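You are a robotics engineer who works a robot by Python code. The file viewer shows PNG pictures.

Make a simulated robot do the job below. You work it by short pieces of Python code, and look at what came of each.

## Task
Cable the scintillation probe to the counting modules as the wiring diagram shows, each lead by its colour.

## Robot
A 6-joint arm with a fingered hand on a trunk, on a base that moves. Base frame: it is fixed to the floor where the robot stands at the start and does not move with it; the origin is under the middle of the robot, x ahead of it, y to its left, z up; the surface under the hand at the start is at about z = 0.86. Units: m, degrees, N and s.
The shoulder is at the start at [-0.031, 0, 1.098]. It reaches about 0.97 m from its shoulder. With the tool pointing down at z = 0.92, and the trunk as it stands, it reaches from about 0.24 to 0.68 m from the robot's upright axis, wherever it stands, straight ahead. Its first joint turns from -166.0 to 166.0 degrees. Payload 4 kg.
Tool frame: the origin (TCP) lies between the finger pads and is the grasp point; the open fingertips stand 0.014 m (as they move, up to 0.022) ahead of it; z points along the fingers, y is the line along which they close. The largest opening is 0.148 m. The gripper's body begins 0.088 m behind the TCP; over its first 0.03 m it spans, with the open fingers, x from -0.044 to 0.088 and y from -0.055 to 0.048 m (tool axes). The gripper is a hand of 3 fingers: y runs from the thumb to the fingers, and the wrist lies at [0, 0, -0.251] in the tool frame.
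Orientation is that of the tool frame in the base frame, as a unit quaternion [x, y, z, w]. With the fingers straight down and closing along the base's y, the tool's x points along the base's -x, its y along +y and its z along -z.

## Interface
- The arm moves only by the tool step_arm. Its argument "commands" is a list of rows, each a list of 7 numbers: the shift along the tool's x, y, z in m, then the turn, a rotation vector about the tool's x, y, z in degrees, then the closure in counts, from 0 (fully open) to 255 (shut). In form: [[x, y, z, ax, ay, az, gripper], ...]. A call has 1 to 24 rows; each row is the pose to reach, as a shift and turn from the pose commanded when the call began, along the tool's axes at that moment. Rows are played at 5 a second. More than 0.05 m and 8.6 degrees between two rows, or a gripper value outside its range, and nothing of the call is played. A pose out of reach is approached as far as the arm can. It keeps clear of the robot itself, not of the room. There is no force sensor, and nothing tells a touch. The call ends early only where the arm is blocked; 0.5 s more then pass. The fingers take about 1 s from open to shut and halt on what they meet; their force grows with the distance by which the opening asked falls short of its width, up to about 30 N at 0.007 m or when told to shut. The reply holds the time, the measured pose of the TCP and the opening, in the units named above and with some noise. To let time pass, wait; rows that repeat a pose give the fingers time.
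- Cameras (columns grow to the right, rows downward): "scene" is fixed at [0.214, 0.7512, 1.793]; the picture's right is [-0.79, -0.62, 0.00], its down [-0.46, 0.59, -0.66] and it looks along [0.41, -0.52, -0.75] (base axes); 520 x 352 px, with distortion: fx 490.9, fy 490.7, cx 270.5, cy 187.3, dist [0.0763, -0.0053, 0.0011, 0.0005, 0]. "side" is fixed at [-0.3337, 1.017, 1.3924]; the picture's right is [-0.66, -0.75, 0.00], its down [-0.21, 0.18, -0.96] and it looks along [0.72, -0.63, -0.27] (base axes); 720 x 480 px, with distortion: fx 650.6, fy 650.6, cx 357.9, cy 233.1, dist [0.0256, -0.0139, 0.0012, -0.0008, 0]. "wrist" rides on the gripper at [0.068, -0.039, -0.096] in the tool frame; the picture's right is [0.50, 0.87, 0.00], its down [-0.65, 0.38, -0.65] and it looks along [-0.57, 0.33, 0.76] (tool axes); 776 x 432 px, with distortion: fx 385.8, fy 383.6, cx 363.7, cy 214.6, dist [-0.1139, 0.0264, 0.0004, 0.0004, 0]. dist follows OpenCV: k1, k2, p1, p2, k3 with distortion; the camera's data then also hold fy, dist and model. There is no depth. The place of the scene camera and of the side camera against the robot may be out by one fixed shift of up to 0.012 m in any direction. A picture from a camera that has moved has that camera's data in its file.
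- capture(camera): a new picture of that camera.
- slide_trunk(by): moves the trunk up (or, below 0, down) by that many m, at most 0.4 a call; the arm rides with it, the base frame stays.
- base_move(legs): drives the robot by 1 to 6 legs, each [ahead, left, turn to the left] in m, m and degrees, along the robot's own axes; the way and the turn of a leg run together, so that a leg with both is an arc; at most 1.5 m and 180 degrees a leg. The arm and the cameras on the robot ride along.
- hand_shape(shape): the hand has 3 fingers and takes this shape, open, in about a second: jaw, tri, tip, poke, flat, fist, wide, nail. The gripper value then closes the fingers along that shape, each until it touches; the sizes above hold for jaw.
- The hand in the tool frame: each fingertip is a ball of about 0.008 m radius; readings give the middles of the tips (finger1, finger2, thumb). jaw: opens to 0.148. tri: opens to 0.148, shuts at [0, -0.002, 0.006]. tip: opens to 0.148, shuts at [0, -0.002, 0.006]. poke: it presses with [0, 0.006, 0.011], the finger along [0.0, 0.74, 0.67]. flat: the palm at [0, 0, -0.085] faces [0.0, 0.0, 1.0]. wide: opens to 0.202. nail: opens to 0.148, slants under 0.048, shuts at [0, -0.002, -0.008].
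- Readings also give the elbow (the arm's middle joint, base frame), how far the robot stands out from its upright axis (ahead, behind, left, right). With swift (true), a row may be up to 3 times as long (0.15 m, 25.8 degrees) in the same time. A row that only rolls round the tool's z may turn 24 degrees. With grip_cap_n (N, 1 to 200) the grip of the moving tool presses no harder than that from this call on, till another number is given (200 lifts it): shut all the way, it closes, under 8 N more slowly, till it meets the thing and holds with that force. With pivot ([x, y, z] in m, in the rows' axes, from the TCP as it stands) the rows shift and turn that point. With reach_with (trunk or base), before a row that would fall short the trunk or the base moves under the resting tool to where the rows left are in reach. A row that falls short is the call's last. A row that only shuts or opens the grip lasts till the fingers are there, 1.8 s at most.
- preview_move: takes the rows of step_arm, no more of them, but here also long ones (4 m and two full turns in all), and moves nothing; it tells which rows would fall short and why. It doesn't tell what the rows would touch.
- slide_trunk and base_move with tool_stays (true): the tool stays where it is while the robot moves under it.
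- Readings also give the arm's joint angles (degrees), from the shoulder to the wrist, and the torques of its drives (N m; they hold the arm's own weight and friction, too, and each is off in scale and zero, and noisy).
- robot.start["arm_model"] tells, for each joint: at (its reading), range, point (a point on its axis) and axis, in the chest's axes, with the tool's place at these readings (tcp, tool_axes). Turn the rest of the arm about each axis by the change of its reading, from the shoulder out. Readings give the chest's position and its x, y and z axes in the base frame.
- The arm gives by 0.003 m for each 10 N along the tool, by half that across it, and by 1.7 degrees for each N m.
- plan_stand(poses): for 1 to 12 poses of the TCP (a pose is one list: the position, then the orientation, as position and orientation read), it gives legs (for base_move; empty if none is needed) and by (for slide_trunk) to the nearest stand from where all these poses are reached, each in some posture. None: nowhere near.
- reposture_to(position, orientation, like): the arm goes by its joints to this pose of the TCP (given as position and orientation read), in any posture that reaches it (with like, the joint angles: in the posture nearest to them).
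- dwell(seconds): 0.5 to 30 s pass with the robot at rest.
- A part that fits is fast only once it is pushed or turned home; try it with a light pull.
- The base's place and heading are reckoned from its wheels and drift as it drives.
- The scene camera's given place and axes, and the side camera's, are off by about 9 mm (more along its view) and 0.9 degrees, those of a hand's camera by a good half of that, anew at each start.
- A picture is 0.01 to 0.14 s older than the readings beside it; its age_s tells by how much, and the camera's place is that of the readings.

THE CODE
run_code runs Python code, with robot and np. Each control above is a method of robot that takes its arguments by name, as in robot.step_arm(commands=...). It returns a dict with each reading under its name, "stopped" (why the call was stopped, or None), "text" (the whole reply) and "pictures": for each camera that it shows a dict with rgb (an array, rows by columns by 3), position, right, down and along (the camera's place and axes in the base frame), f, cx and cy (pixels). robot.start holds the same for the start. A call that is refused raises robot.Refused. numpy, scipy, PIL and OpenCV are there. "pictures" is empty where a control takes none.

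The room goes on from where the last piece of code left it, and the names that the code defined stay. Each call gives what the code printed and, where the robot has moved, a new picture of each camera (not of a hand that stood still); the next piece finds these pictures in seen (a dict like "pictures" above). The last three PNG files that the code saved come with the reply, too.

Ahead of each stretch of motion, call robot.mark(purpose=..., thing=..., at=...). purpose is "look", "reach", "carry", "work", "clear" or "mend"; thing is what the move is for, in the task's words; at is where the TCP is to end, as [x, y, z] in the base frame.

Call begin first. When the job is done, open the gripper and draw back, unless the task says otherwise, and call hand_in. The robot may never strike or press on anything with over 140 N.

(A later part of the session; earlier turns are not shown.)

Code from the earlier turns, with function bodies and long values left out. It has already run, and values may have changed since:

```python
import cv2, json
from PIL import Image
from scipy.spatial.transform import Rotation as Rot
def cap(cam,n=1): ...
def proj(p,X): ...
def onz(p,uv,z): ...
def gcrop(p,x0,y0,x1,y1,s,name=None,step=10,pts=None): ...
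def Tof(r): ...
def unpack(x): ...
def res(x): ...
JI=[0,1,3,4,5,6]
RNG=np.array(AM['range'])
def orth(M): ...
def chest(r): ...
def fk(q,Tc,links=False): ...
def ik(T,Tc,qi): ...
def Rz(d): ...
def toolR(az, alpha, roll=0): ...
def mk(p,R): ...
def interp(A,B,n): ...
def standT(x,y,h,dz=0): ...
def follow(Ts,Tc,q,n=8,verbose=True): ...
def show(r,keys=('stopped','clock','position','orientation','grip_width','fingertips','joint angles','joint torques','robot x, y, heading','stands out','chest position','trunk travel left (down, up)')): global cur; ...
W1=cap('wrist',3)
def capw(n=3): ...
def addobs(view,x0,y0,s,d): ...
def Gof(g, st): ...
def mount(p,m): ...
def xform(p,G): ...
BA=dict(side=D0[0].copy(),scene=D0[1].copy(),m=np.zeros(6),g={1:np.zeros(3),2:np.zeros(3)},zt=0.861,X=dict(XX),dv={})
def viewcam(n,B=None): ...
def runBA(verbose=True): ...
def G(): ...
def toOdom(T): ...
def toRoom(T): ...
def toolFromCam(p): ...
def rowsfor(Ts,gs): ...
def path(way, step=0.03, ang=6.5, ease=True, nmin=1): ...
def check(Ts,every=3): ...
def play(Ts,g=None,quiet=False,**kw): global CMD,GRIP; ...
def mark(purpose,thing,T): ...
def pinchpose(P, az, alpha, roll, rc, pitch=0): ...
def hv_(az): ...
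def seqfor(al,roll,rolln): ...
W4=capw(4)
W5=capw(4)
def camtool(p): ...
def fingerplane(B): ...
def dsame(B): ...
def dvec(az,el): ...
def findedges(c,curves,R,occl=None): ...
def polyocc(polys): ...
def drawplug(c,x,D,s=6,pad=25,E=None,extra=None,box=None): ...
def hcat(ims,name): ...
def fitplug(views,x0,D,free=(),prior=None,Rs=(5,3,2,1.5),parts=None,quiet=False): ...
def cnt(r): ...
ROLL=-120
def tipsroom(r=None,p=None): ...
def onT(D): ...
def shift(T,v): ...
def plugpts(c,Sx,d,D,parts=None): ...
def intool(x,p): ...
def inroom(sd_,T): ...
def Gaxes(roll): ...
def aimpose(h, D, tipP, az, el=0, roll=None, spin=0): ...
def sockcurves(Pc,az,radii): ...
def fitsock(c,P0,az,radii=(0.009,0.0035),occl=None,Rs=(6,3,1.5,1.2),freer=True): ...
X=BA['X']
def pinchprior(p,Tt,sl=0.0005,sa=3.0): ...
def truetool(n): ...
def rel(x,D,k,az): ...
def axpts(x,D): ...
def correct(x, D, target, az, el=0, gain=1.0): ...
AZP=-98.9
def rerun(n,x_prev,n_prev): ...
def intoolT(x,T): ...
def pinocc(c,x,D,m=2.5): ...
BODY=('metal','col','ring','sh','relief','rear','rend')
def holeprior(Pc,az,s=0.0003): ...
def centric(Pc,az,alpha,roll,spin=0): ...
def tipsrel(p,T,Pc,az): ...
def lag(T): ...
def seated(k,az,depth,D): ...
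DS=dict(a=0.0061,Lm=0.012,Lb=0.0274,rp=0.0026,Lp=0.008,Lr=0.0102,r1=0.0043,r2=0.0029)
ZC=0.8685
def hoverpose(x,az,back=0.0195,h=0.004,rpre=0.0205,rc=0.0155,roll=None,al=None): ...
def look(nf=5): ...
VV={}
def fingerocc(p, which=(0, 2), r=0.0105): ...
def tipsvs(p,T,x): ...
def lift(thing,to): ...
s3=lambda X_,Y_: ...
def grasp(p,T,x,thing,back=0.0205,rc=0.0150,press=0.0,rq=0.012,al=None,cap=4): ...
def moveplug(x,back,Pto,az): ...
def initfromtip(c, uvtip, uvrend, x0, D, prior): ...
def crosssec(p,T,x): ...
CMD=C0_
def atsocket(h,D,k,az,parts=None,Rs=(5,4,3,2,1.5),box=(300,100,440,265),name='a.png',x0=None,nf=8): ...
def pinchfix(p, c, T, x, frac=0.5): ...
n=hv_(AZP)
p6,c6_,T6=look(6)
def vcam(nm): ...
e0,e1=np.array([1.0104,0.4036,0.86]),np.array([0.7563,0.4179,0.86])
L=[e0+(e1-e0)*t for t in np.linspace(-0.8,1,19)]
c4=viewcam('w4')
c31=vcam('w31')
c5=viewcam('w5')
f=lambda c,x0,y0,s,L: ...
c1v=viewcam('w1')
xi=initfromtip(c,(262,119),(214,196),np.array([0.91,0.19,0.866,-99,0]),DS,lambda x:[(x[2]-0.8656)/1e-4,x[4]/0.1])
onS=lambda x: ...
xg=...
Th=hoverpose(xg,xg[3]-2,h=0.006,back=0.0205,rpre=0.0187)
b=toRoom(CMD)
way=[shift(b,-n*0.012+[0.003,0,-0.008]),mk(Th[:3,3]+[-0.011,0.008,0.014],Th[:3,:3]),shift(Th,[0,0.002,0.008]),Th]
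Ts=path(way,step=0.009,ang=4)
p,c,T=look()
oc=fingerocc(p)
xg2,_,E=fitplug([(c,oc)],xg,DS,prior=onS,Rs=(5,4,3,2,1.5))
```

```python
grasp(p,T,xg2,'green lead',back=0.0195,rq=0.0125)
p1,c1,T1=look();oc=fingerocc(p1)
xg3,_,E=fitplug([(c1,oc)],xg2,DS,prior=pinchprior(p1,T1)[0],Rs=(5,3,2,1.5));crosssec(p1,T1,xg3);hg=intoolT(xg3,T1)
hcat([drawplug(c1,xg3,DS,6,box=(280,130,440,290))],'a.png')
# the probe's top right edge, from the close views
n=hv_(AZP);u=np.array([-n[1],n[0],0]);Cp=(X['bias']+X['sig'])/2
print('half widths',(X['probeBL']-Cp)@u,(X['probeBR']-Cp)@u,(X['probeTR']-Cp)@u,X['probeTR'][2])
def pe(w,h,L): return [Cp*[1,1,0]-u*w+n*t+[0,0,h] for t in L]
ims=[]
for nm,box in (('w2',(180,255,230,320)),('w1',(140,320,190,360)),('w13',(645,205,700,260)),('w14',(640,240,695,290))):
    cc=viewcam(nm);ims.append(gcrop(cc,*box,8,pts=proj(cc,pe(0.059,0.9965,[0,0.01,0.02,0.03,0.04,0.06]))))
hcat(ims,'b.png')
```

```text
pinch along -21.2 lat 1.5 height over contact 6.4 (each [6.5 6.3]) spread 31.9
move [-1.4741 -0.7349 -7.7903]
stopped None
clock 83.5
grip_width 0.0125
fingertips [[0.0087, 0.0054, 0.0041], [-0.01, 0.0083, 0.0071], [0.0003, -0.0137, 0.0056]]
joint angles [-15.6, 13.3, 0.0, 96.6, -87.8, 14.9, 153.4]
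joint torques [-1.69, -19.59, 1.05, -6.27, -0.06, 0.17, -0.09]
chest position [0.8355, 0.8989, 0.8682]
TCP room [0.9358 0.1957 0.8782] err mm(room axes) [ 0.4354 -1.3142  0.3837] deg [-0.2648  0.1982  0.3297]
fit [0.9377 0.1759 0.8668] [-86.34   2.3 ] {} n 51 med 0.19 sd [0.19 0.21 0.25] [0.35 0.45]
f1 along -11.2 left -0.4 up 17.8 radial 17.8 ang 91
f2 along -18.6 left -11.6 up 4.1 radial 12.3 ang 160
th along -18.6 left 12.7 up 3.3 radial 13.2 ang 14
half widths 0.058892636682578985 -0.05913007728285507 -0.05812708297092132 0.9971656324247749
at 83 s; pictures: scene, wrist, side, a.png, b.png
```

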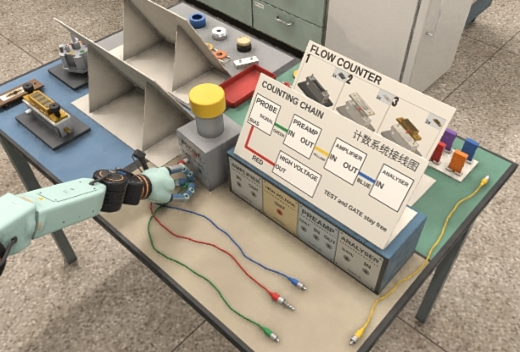

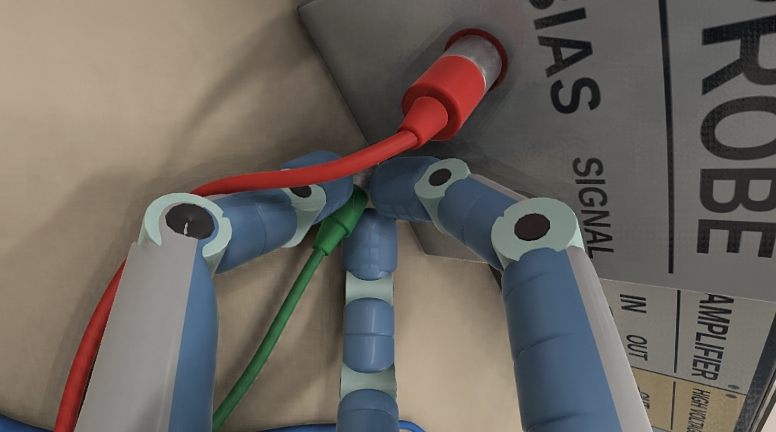

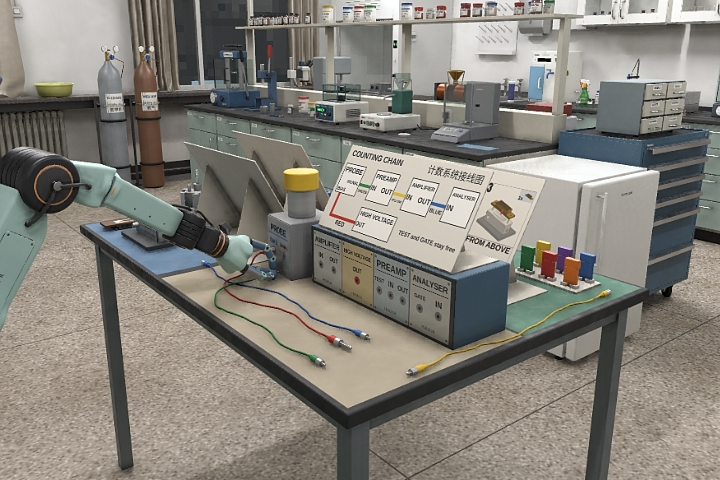

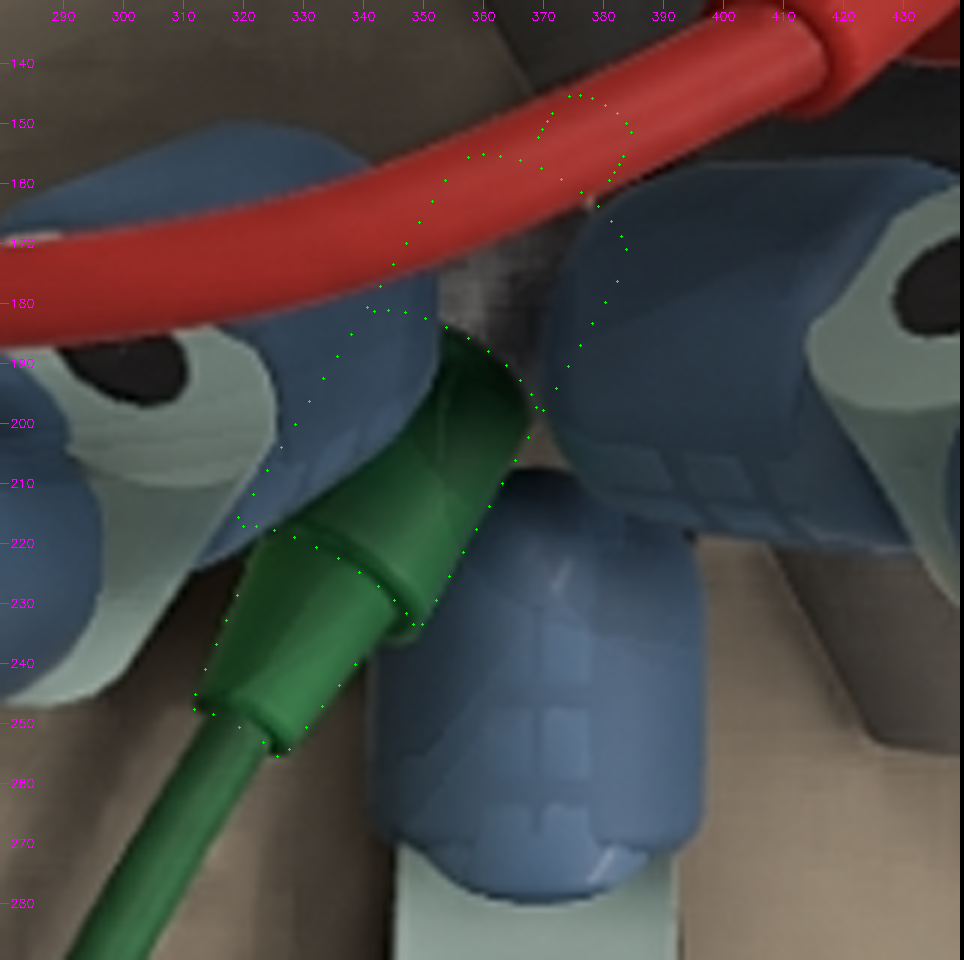

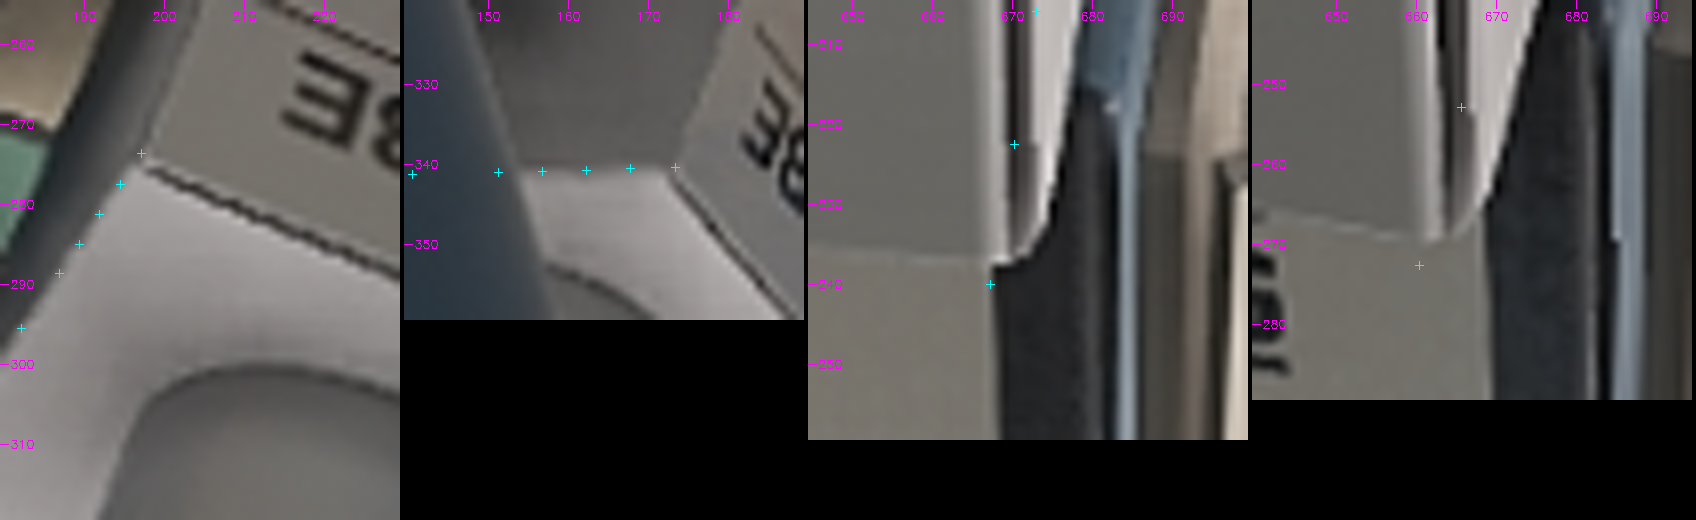

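```python
def edgepose(h,D,E0,az,spin,gap,back):
    # plug parallel to an edge through E0 (the point under the pinch), its axis gap away along the rolled up direction
    d=hv_(az);w=Rot.from_rotvec(d*np.radians(spin)).apply([0,0,1.])
    return aimpose(h,D,E0+w*gap+d*(back+D['Lp']),az,spin=spin),w
E0=Cp*[1,1,0]-u*0.0585+n*0.018+[0,0,0.9975]
Te,w=edgepose(hg,DS,E0,AZP,45,0.013,0.019)
b=toRoom(CMD)
def spun(az,al,sp): return Rot.from_rotvec(hv_(az)*np.radians(sp)).as_matrix()@toolR(az,al,ROLL)
way=[shift(b,[-0.004,0.003,0.005]),shift(b,[-0.035,0.013,0.012]),mk([0.885,0.218,0.94],spun(-92,50,10)),mk([0.868,0.205,1.015],spun(-97,50,38)),mk(Te[:3,3]+w*0.008-n*0.008,Te[:3,:3]),Te]
Ts=path(way,step=0.014,ang=4.5);print(len(Ts));check(Ts,1)
```

```text
18
0 [0.9314 0.1999 0.8824] [-15.  12.  98. -87.  14. 152.] 0.0 
1 [0.9189 0.204  0.8856] [-14.  11.  99. -87.  13. 152.] 0.0 
2 [0.9063 0.2081 0.8885] [-12.  10. 100. -87.  11. 152.] 0.0 
3 [0.898  0.2113 0.8978] [-11.   9. 100. -72.  10. 137.] 0.0 
4 [0.894  0.2133 0.9106] [ -9.   7.  98. -42.   9. 108.] 0.0 
5 [0.8901 0.2154 0.9235] [ -8.   7.  96. -16.  11.  84.] 0.0 
6 [0.8862 0.2171 0.9363] [-6.  6. 94. -1. 15. 70.] 0.0 
7 [0.8833 0.2165 0.9476] [-5.  5. 93. 11. 17. 62.] 0.0 
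8 [0.8807 0.2147 0.9589] [-3.  5. 92. 22. 18. 55.] 0.0 
9 [0.8781 0.2127 0.9704] [-2.  5. 91. 31. 20. 49.] 0.0 
10 [0.8755 0.2107 0.9819] [-0.  5. 90. 39. 22. 45.] 0.0 
11 [0.8729 0.2087 0.9934] [ 1.  5. 89. 46. 24. 43.] 0.0 
12 [0.8703 0.2067 1.0047] [ 3.  5. 89. 51. 26. 41.] 0.0 
13 [0.8675 0.2032 1.0136] [ 4.  5. 88. 56. 27. 40.] 0.0 
14 [0.8624 0.1916 1.0175] [ 3.  6. 86. 55. 26. 45.] 0.0 
15 [0.8572 0.1792 1.0199] [ 3.  7. 84. 53. 24. 51.] 0.0 
16 [0.8556 0.1677 1.0191] [ 3.  9. 82. 52. 23. 55.] 0.0 
17 [0.8582 0.1624 1.0157] [ 2. 10. 81. 51. 22. 55.] 0.0
at 83 s; pictures: none, as the robot has not moved
```

```python
way=[shift(b,[-0.004,0.003,0.005]),mk(b[:3,3]+[-0.035,0.013,0.014],spun(-90,49,0)),mk([0.885,0.218,0.94],spun(-92,44,10)),mk([0.868,0.205,1.015],spun(-97,50,38)),mk(Te[:3,3]+w*0.006-n*0.008,Te[:3,:3]),Te]
Ts=path(way,step=0.014,ang=4.5);check(Ts,3)
mark('mend','green lead',Te)
play(Ts);p2,c2,T2=look();oc=fingerocc(p2)
xg4,_,E=fitplug([(c2,oc)],inroom(hg,T2),DS,prior=pinchprior(p2,T2)[0],Rs=(5,4,3,2,1.5));crosssec(p2,T2,xg4)
EL=pe(0.0585,0.9975,np.linspace(0,0.11,12))
gcrop(c2,200,0,560,330,3,'b.png',pts=proj(c2,EL),step=20)
hcat([drawplug(c2,xg4,DS,6,box=(280,100,440,290),extra=proj(c2,EL))],'a.png')
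```

```text
0 [0.9314 0.1999 0.8825] [-15.  12.  98. -87.  14. 152.] 0.0 
3 [0.8981 0.2112 0.8992] [-10.  10.  94. -24.  16.  88.] 0.0 
6 [0.8859 0.2172 0.9377] [-6.  8. 88.  4. 25. 66.] 0.0 
9 [0.8781 0.2127 0.9705] [-1.  6. 88. 27. 26. 53.] 0.0 
12 [0.8705 0.2069 1.0037] [ 3.  5. 88. 49. 27. 43.] 0.0 
15 [0.8587 0.1802 1.0186] [ 3.  7. 84. 54. 24. 50.] 0.0 
17 [0.8582 0.1624 1.0157] [ 2. 10. 81. 51. 22. 55.] 0.0 
stopped None
clock 87.6
grip_width 0.009
fingertips [[0.0108, 0.0071, 0.0063], [-0.0101, 0.0066, 0.0064], [-0.0005, -0.0123, 0.006]]
joint angles [2.2, 10.0, 0.0, 80.8, 50.3, 22.2, 56.4]
joint torques [-1.34, -20.64, 1.0, -6.8, 0.43, -0.53, -0.08]
chest position [0.8355, 0.8989, 0.8682]
TCP room [0.8587 0.1619 1.0154] err mm(room axes) [ 0.437  -0.5375 -0.3246] deg [-0.0469  0.1436  0.1965]
fit [0.8614 0.1422 1.0123] [-108.16   16.3 ] {} n 28 med 0.28 sd [0.06 0.25 0.49] [0.32 1.43]
f1 along -3.4 left -13.0 up 7.7 radial 15.1 ang 149
f2 along -19.8 left -10.6 up -5.1 radial 11.7 ang -154
th along -17.0 left 4.8 up 9.3 radial 10.4 ang 63
at 88 s; pictures: scene, wrist, side, b.png, a.png
```

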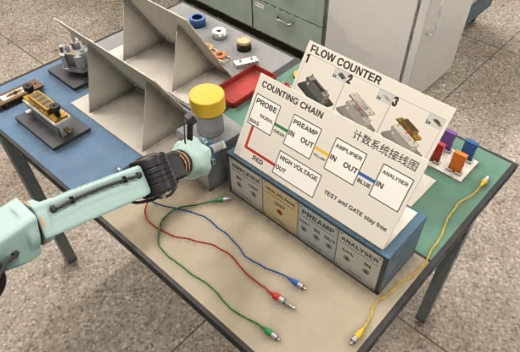

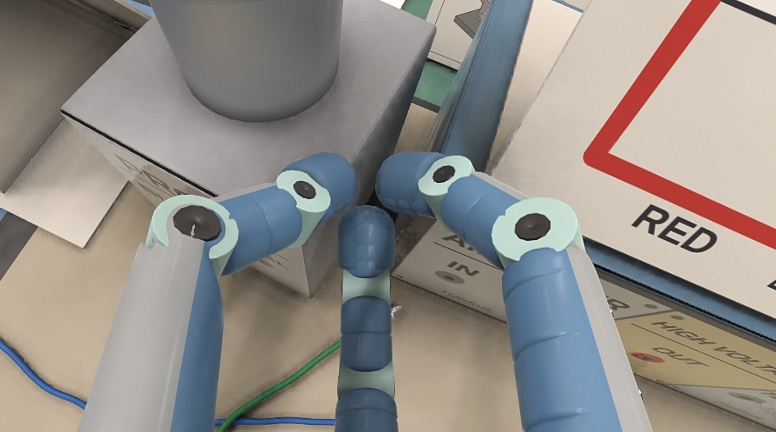

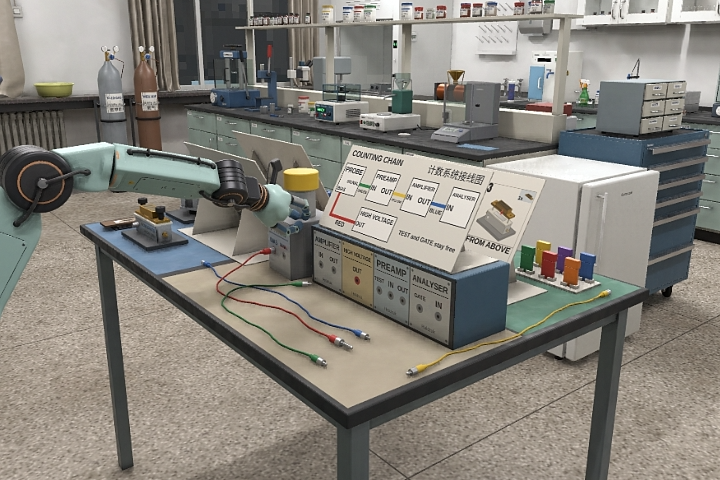

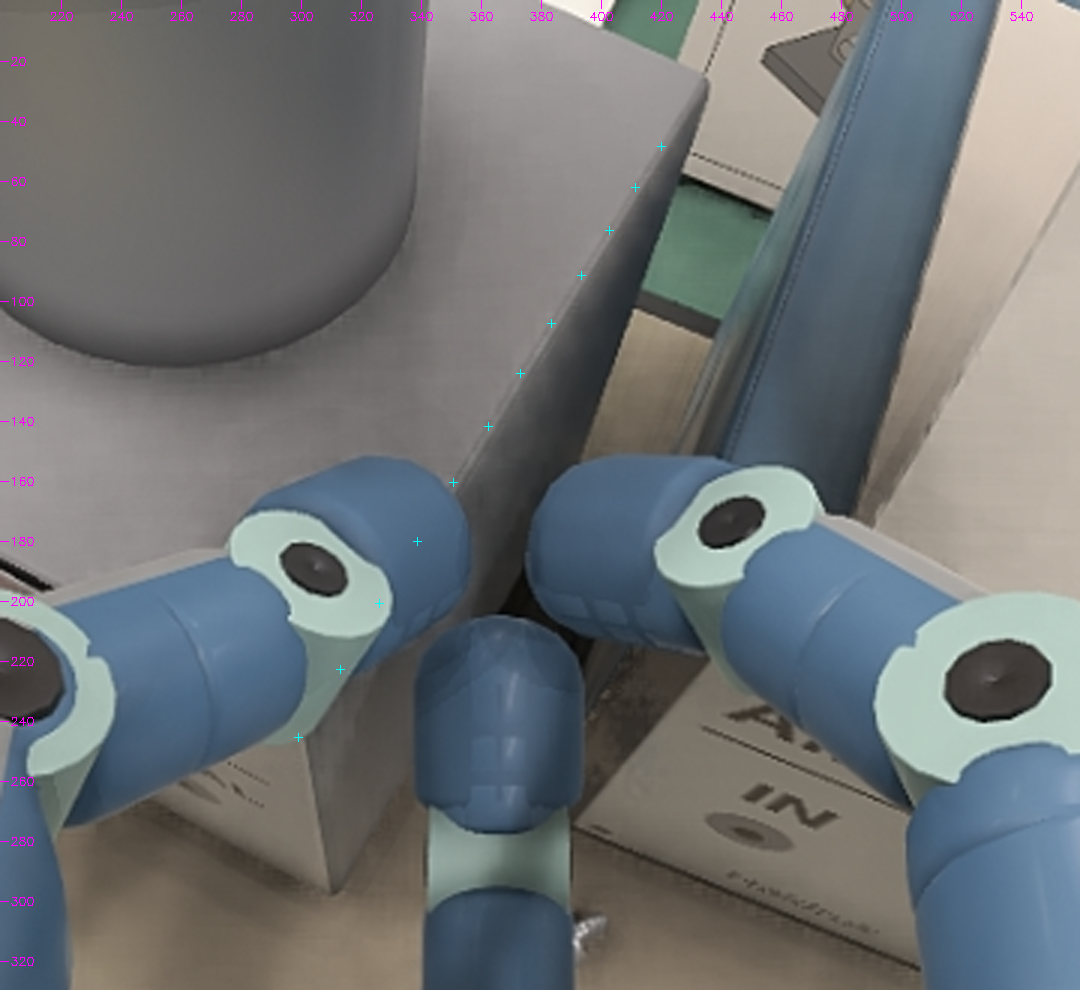

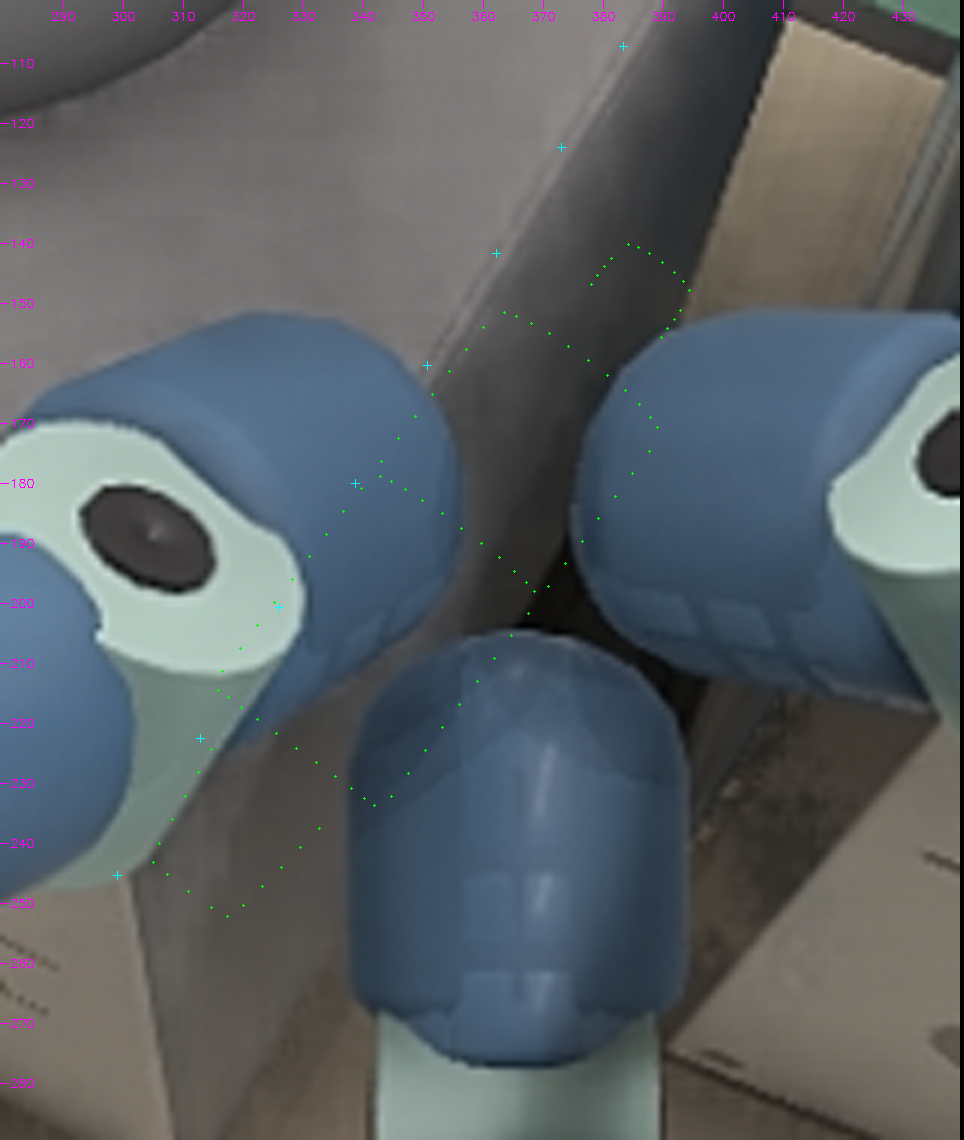

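```python
def fixed(n=8):
    Sx={c:cap(c,n) for c in ['side','scene']}
    return dict(viewcam('side'),rgb=Sx['side']['rgb']),dict(viewcam('scene'),rgb=Sx['scene']['rgb'])
def topview(c,x0=0.3,x1=1.2,y0=0.1,y1=0.48,z=0.8625,s=1800,name=None):
    # the table seen from above as the robot sees it: +x to the left, +y down
    xs=np.arange(x1,x0,-1/s);ys=np.arange(y0,y1,1/s);Xg,Yg=np.meshgrid(xs,ys)
    uv=proj(c,np.c_[Xg.ravel(),Yg.ravel(),np.full(Xg.size,z)]).astype(np.float32).reshape(*Xg.shape,2)
    im=cv2.remap(c['rgb'],uv[...,0],uv[...,1],cv2.INTER_CUBIC)
    for x in np.arange(np.ceil(x0*20)/20,x1,0.05):
        U=int((x1-x)*s);cv2.line(im,(U,0),(U,im.shape[0]),(255,0,255),1) if abs(x*10-round(x*10))<1e-6 else cv2.line(im,(U,0),(U,10),(255,0,255),1);cv2.putText(im,'%.2f'%x,(U+2,22),0,0.4,(255,0,255),1)
    for y in np.arange(np.ceil(y0*20)/20,y1,0.05):
        U=int((y-y0)*s);cv2.line(im,(0,U),(im.shape[1],U),(255,0,255),1) if abs(y*10-round(y*10))<1e-6 else cv2.line(im,(0,U),(10,U),(255,0,255),1);cv2.putText(im,'%.2f'%y,(12,U-2),0,0.4,(255,0,255),1)
    if name: Image.fromarray(im).save(name)
    return im
CS,CC=fixed();topview(CC,name='a.png');topview(CS,name='b.png')
hcat([gcrop(CS,280,270,320,295,20,step=5),gcrop(CC,203,185,243,210,20,step=5)],'c.png')
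```

```text
at 88 s; pictures: a.png, b.png, c.png
```

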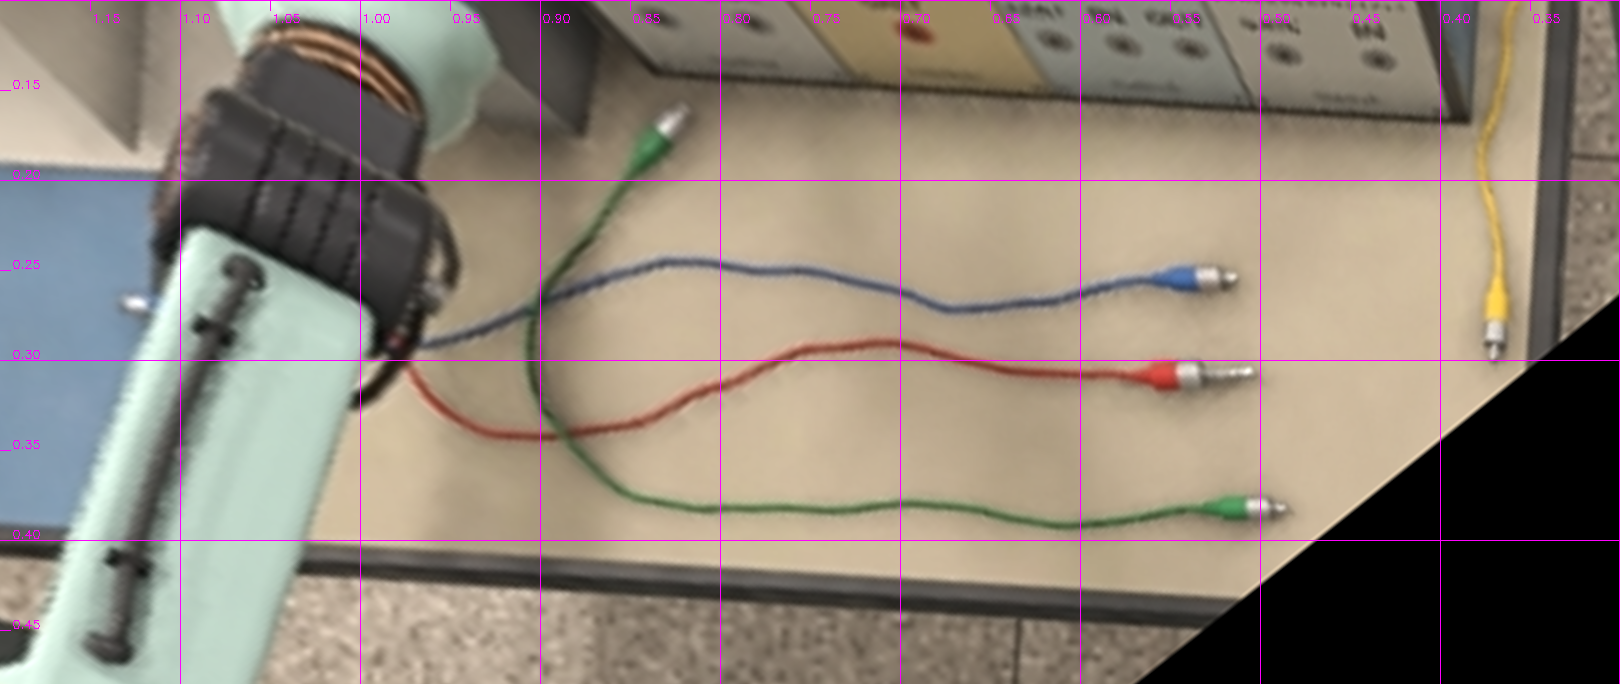

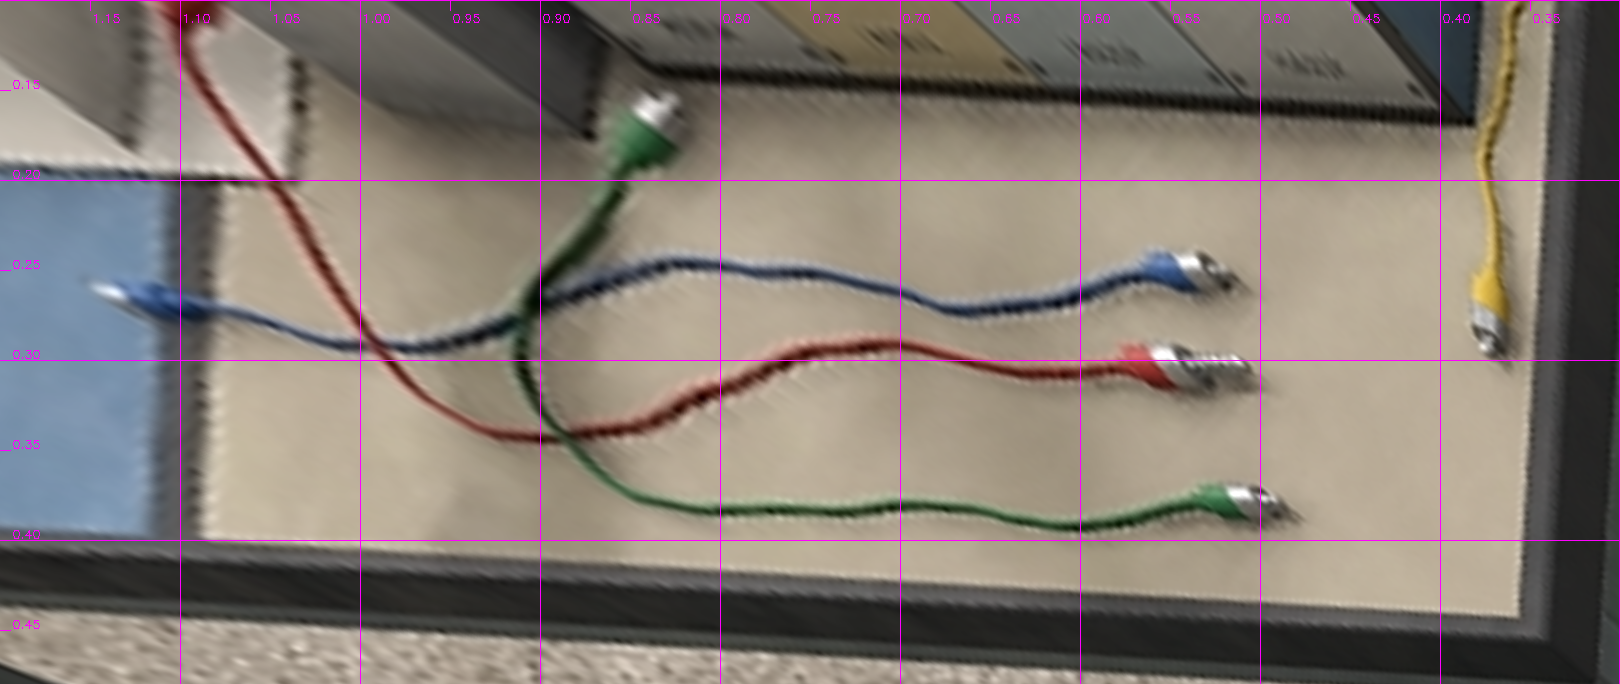

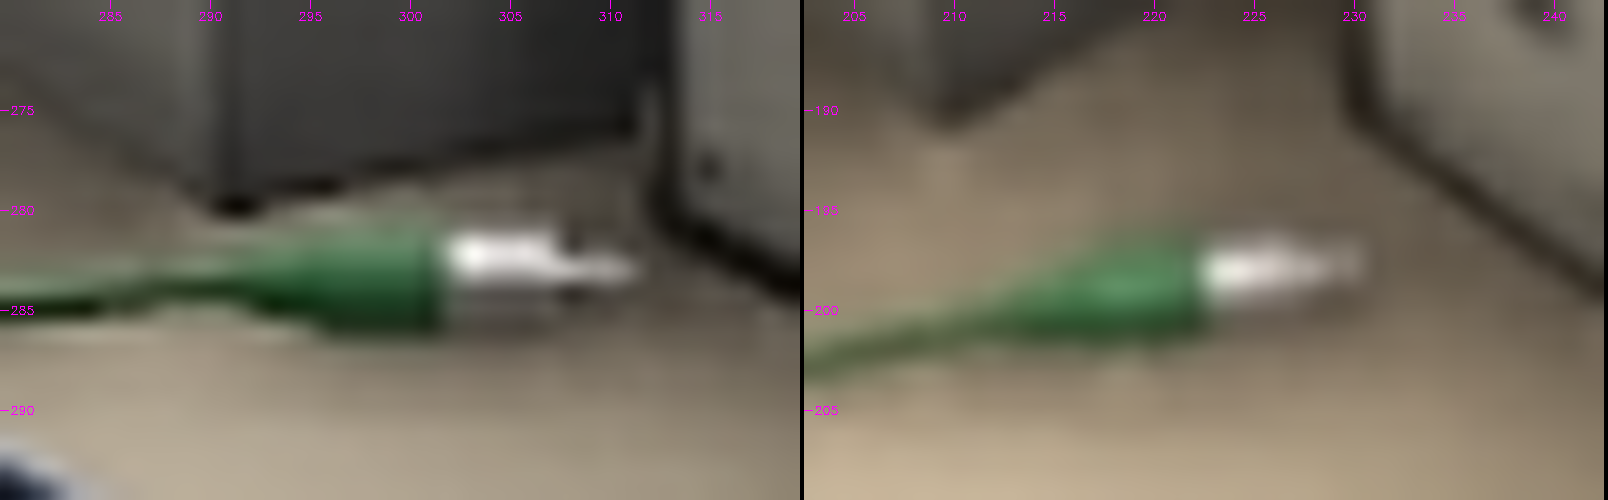

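```python
import inspect
names=['cap','capw','look','fixed','topview','proj','ray','onz','tri','gcrop','hcat','viewcam','vcam','G','toRoom','toOdom','toolFromCam','toolR','spun','mk','shift','interp','hv_','dvec','path','check','play','rowsfor','mark','cnt','pinchpose','hoverpose','grasp','lift','moveplug','aimpose','edgepose','centric','correct','fitplug','onS','onT','pinchprior','holeprior','pinchfix','initfromtip','fingerocc','drawplug','fitsock','atsocket','rel','crosssec','tipsvs','tipsrel','lag','intoolT','inroom','seated']
names=['cap','capw','look','fixed','topview','proj','ray','onz','tri','gcrop','hcat','viewcam','vcam','G','toRoom','toOdom','toolFromCam','toolR','spun','mk','shift','interp']
names=['hv_','dvec','path','check','play','rowsfor','mark','cnt','pinchpose','hoverpose','grasp','lift','moveplug','aimpose','ik','fk','follow']
from PIL import Image
p,c,T=look()
CS,CC=fixed()
Image.fromarray(np.clip(c['rgb'],0,255).astype(np.uint8)).save('w.png')
Image.fromarray(np.clip(CS['rgb'],0,255).astype(np.uint8)).resize((1440,960),Image.LANCZOS).save('s.png')
Image.fromarray(np.clip(CC['rgb'],0,255).astype(np.uint8)).resize((1560,1056),Image.LANCZOS).save('c.png')
print(T, p['tips'], p.get('joints'))
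```

```text
[[-0.2681 -0.9361  0.2276  0.8589]
 [-0.5201 -0.0583 -0.8521  0.1627]
 [ 0.811  -0.3468 -0.4712  1.0154]
 [ 0.      0.      0.      1.    ]] [[ 0.0108  0.0071  0.0063]
 [-0.0101  0.0066  0.0064]
 [-0.0005 -0.0123  0.006 ]] None
at 88 s; pictures: w.png, s.png, c.png
```

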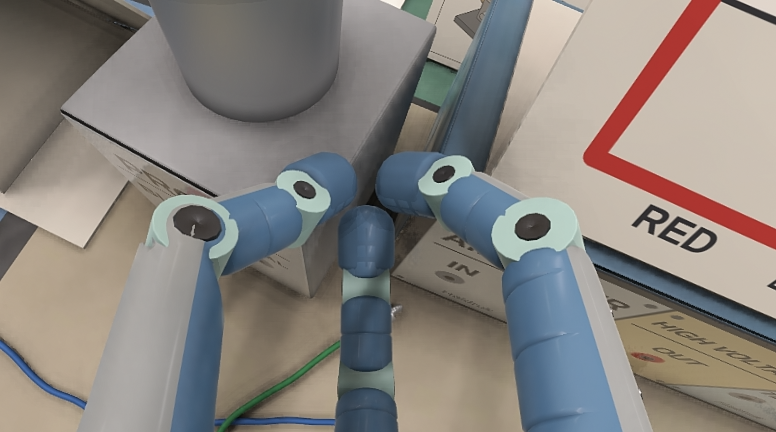

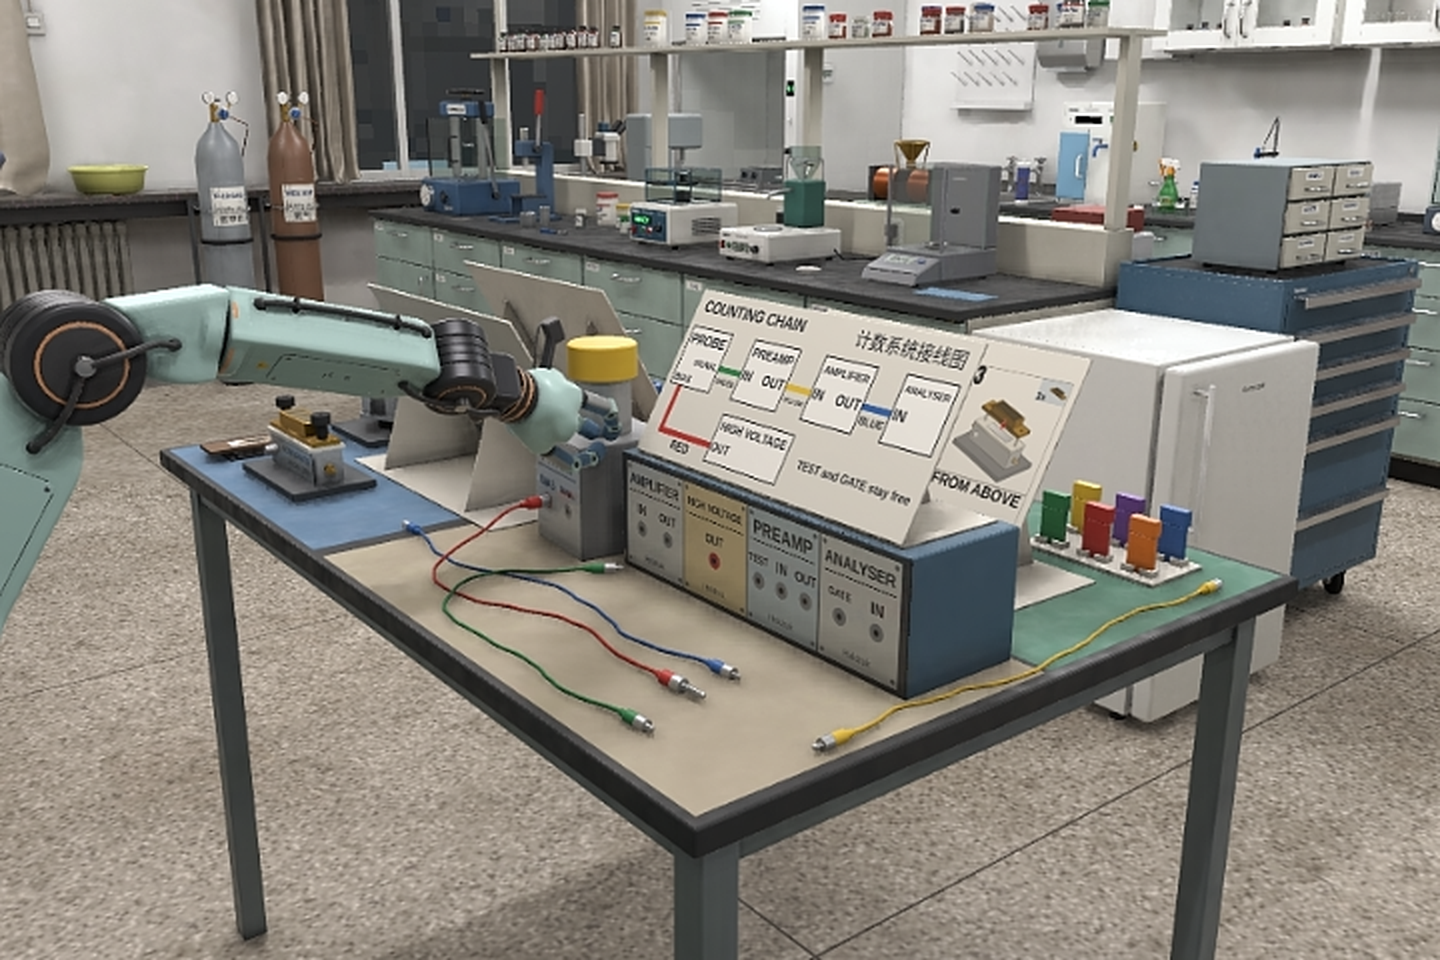

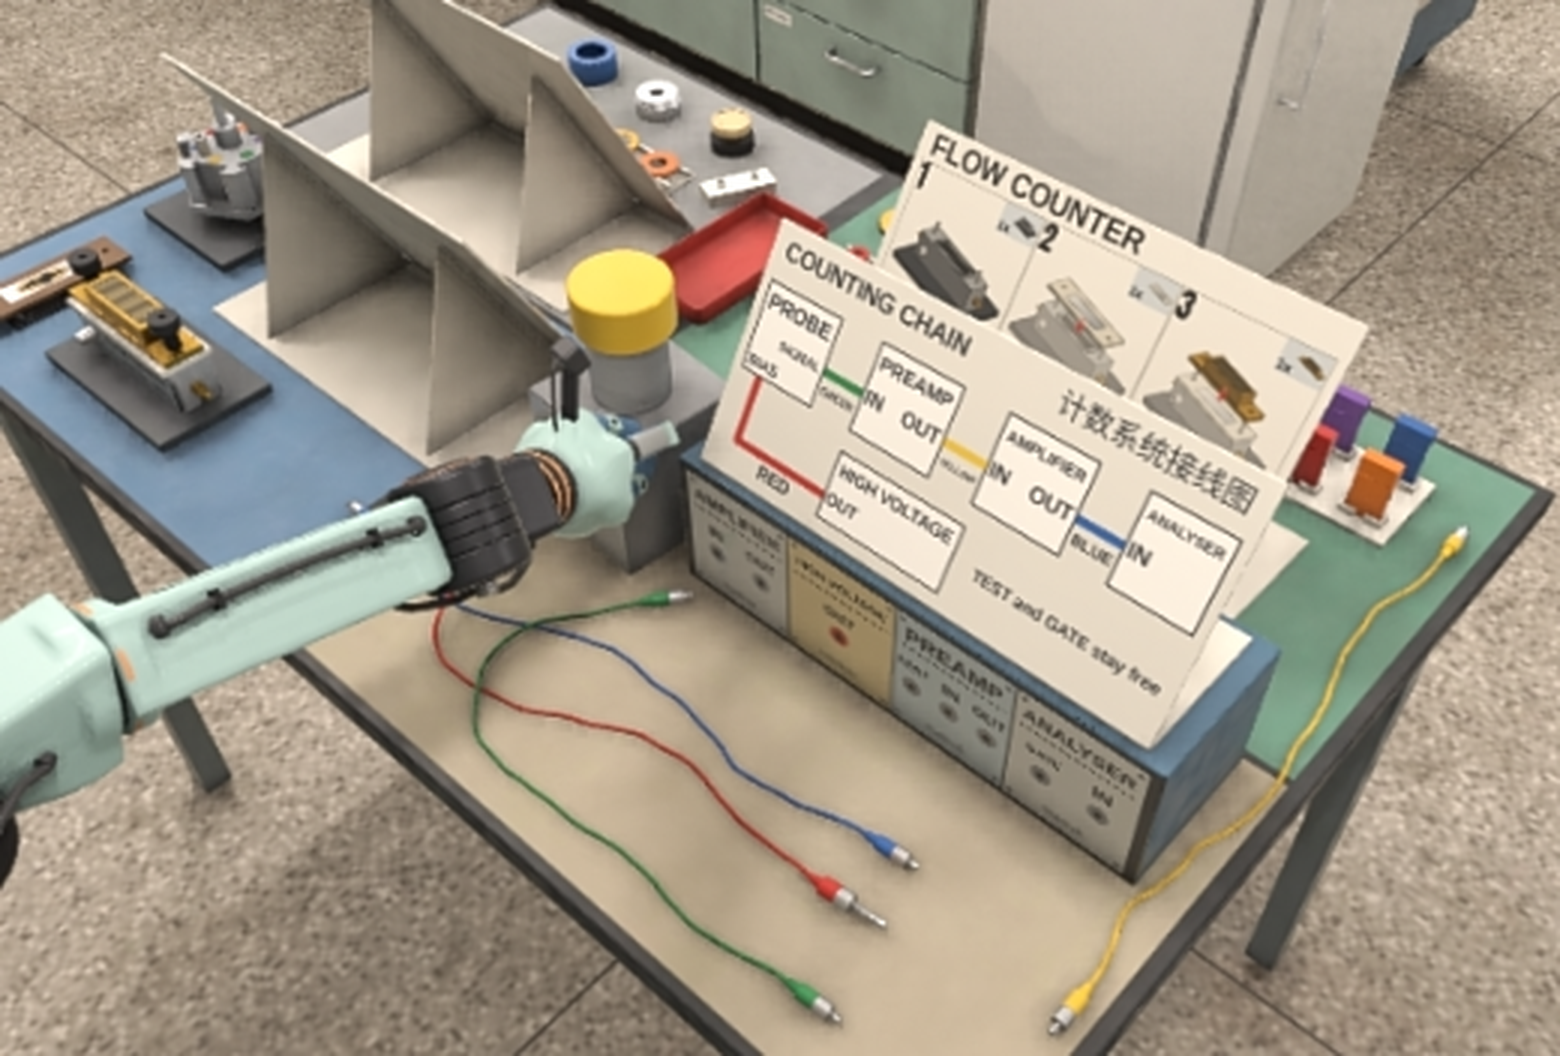

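```python
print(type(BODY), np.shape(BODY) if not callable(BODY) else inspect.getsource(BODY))
print(RNG[JI], cur['joint angles'])
def handballs(r=0.0205):
    B=[]
    for a in (30,150,270):
        e=hv_(a);t=e*r+[0,0,0.006];dip=t+e*0.0135+[0,0,-0.016];pip=e*(0.047+0.45*(r-0.016))+[0,0,-0.039];base=e*0.036+[0,0,-0.085]
        for A_,B_,ra,rb in ((t,dip,.008,.010),(dip,pip,.010,.012),(pip,base,.012,.013)):
            for s in np.linspace(0,1,5): B.append(np.r_[A_+(B_-A_)*s,ra+(rb-ra)*s])
    nf=len(B)
    for z in (-0.092,-0.11,-0.132):
        for a in range(0,360,20): B.append(np.r_[hv_(a)*0.044+[0,0,z],0.004])
    for z in (-0.16,-0.2,-0.25): B.append([0,0,z,0.05])
    B.append([0.068,-0.039,-0.1,0.022]);B.append([0.05,-0.029,-0.125,0.02])
    return np.array(B),nf
def boxd(P,c0,az,lo,hi):
    Q=(P-np.r_[c0,0])@Rz(az);d=np.maximum(np.array(lo)-Q,Q-np.array(hi));return np.linalg.norm(np.maximum(d,0),axis=1)+np.minimum(d.max(1),0)
OBS={'probe':((0.877,0.175),-8.9,(0,-0.118,0.86),(0.118,0,0.9975)),'rack':((0.384,0.167),-3.5,(0,-0.15,0.86),(0.457,0,0.997)),
     'card':((0.384,0.167),-3.5,(0.02,-0.15,0.997),(0.44,-0.005,1.05)),'table':((0.34,0.454),-3.4,(0,-0.86,0.825),(1.2,0,0.86)),
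     'redfar':((0.9621,0.1628),-8.9,(-0.008,0,0.906),(0.008,0.045,0.922))}
def clear(T,r=0.0205,pr=True):
    B,nf=handballs(r);P=B[:,:3]@T[:3,:3].T+T[:3,3];o={}
    for k,v in OBS.items():
        d=boxd(P,*v)-B[:,3];o[k]=(round(d[:nf].min()*1e3,1),round(d[nf:].min()*1e3,1))
    if pr: print({k:(float(a),float(b)) for k,(a,b) in o.items() if min(a,b)<25})
    return o
xg=np.r_[np.array([0.833,0.175])+hv_(-128)[:2]*0.012,0.8655,-128,0]
Pp=xg[:3]-0.019*hv_(-128);print(Pp)
for az in (-128,-118,-112,-106,-100):
    Tg=pinchpose([Pp[0],Pp[1],ZC],az,56,ROLL,0.0205);print(az,end=' ');clear(Tg)
topview(CC,0.7,1.05,0.12,0.46,s=3000,name='a.png');topview(CS,0.7,1.05,0.12,0.46,s=3000,name='b.png');topview(c,0.7,1.05,0.12,0.46,s=3000,name='c.png');
```

```text
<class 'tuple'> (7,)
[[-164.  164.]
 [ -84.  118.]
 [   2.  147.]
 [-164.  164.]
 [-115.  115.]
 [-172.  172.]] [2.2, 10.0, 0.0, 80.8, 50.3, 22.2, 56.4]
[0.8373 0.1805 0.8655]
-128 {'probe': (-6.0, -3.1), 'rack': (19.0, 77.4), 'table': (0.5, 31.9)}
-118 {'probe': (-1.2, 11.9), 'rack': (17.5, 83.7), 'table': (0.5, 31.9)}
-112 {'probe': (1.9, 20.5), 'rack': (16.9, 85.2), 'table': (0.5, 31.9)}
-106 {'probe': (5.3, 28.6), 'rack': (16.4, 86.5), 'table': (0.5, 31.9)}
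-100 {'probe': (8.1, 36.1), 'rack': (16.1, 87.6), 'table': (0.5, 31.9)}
at 88 s; pictures: a.png, b.png, c.png
```

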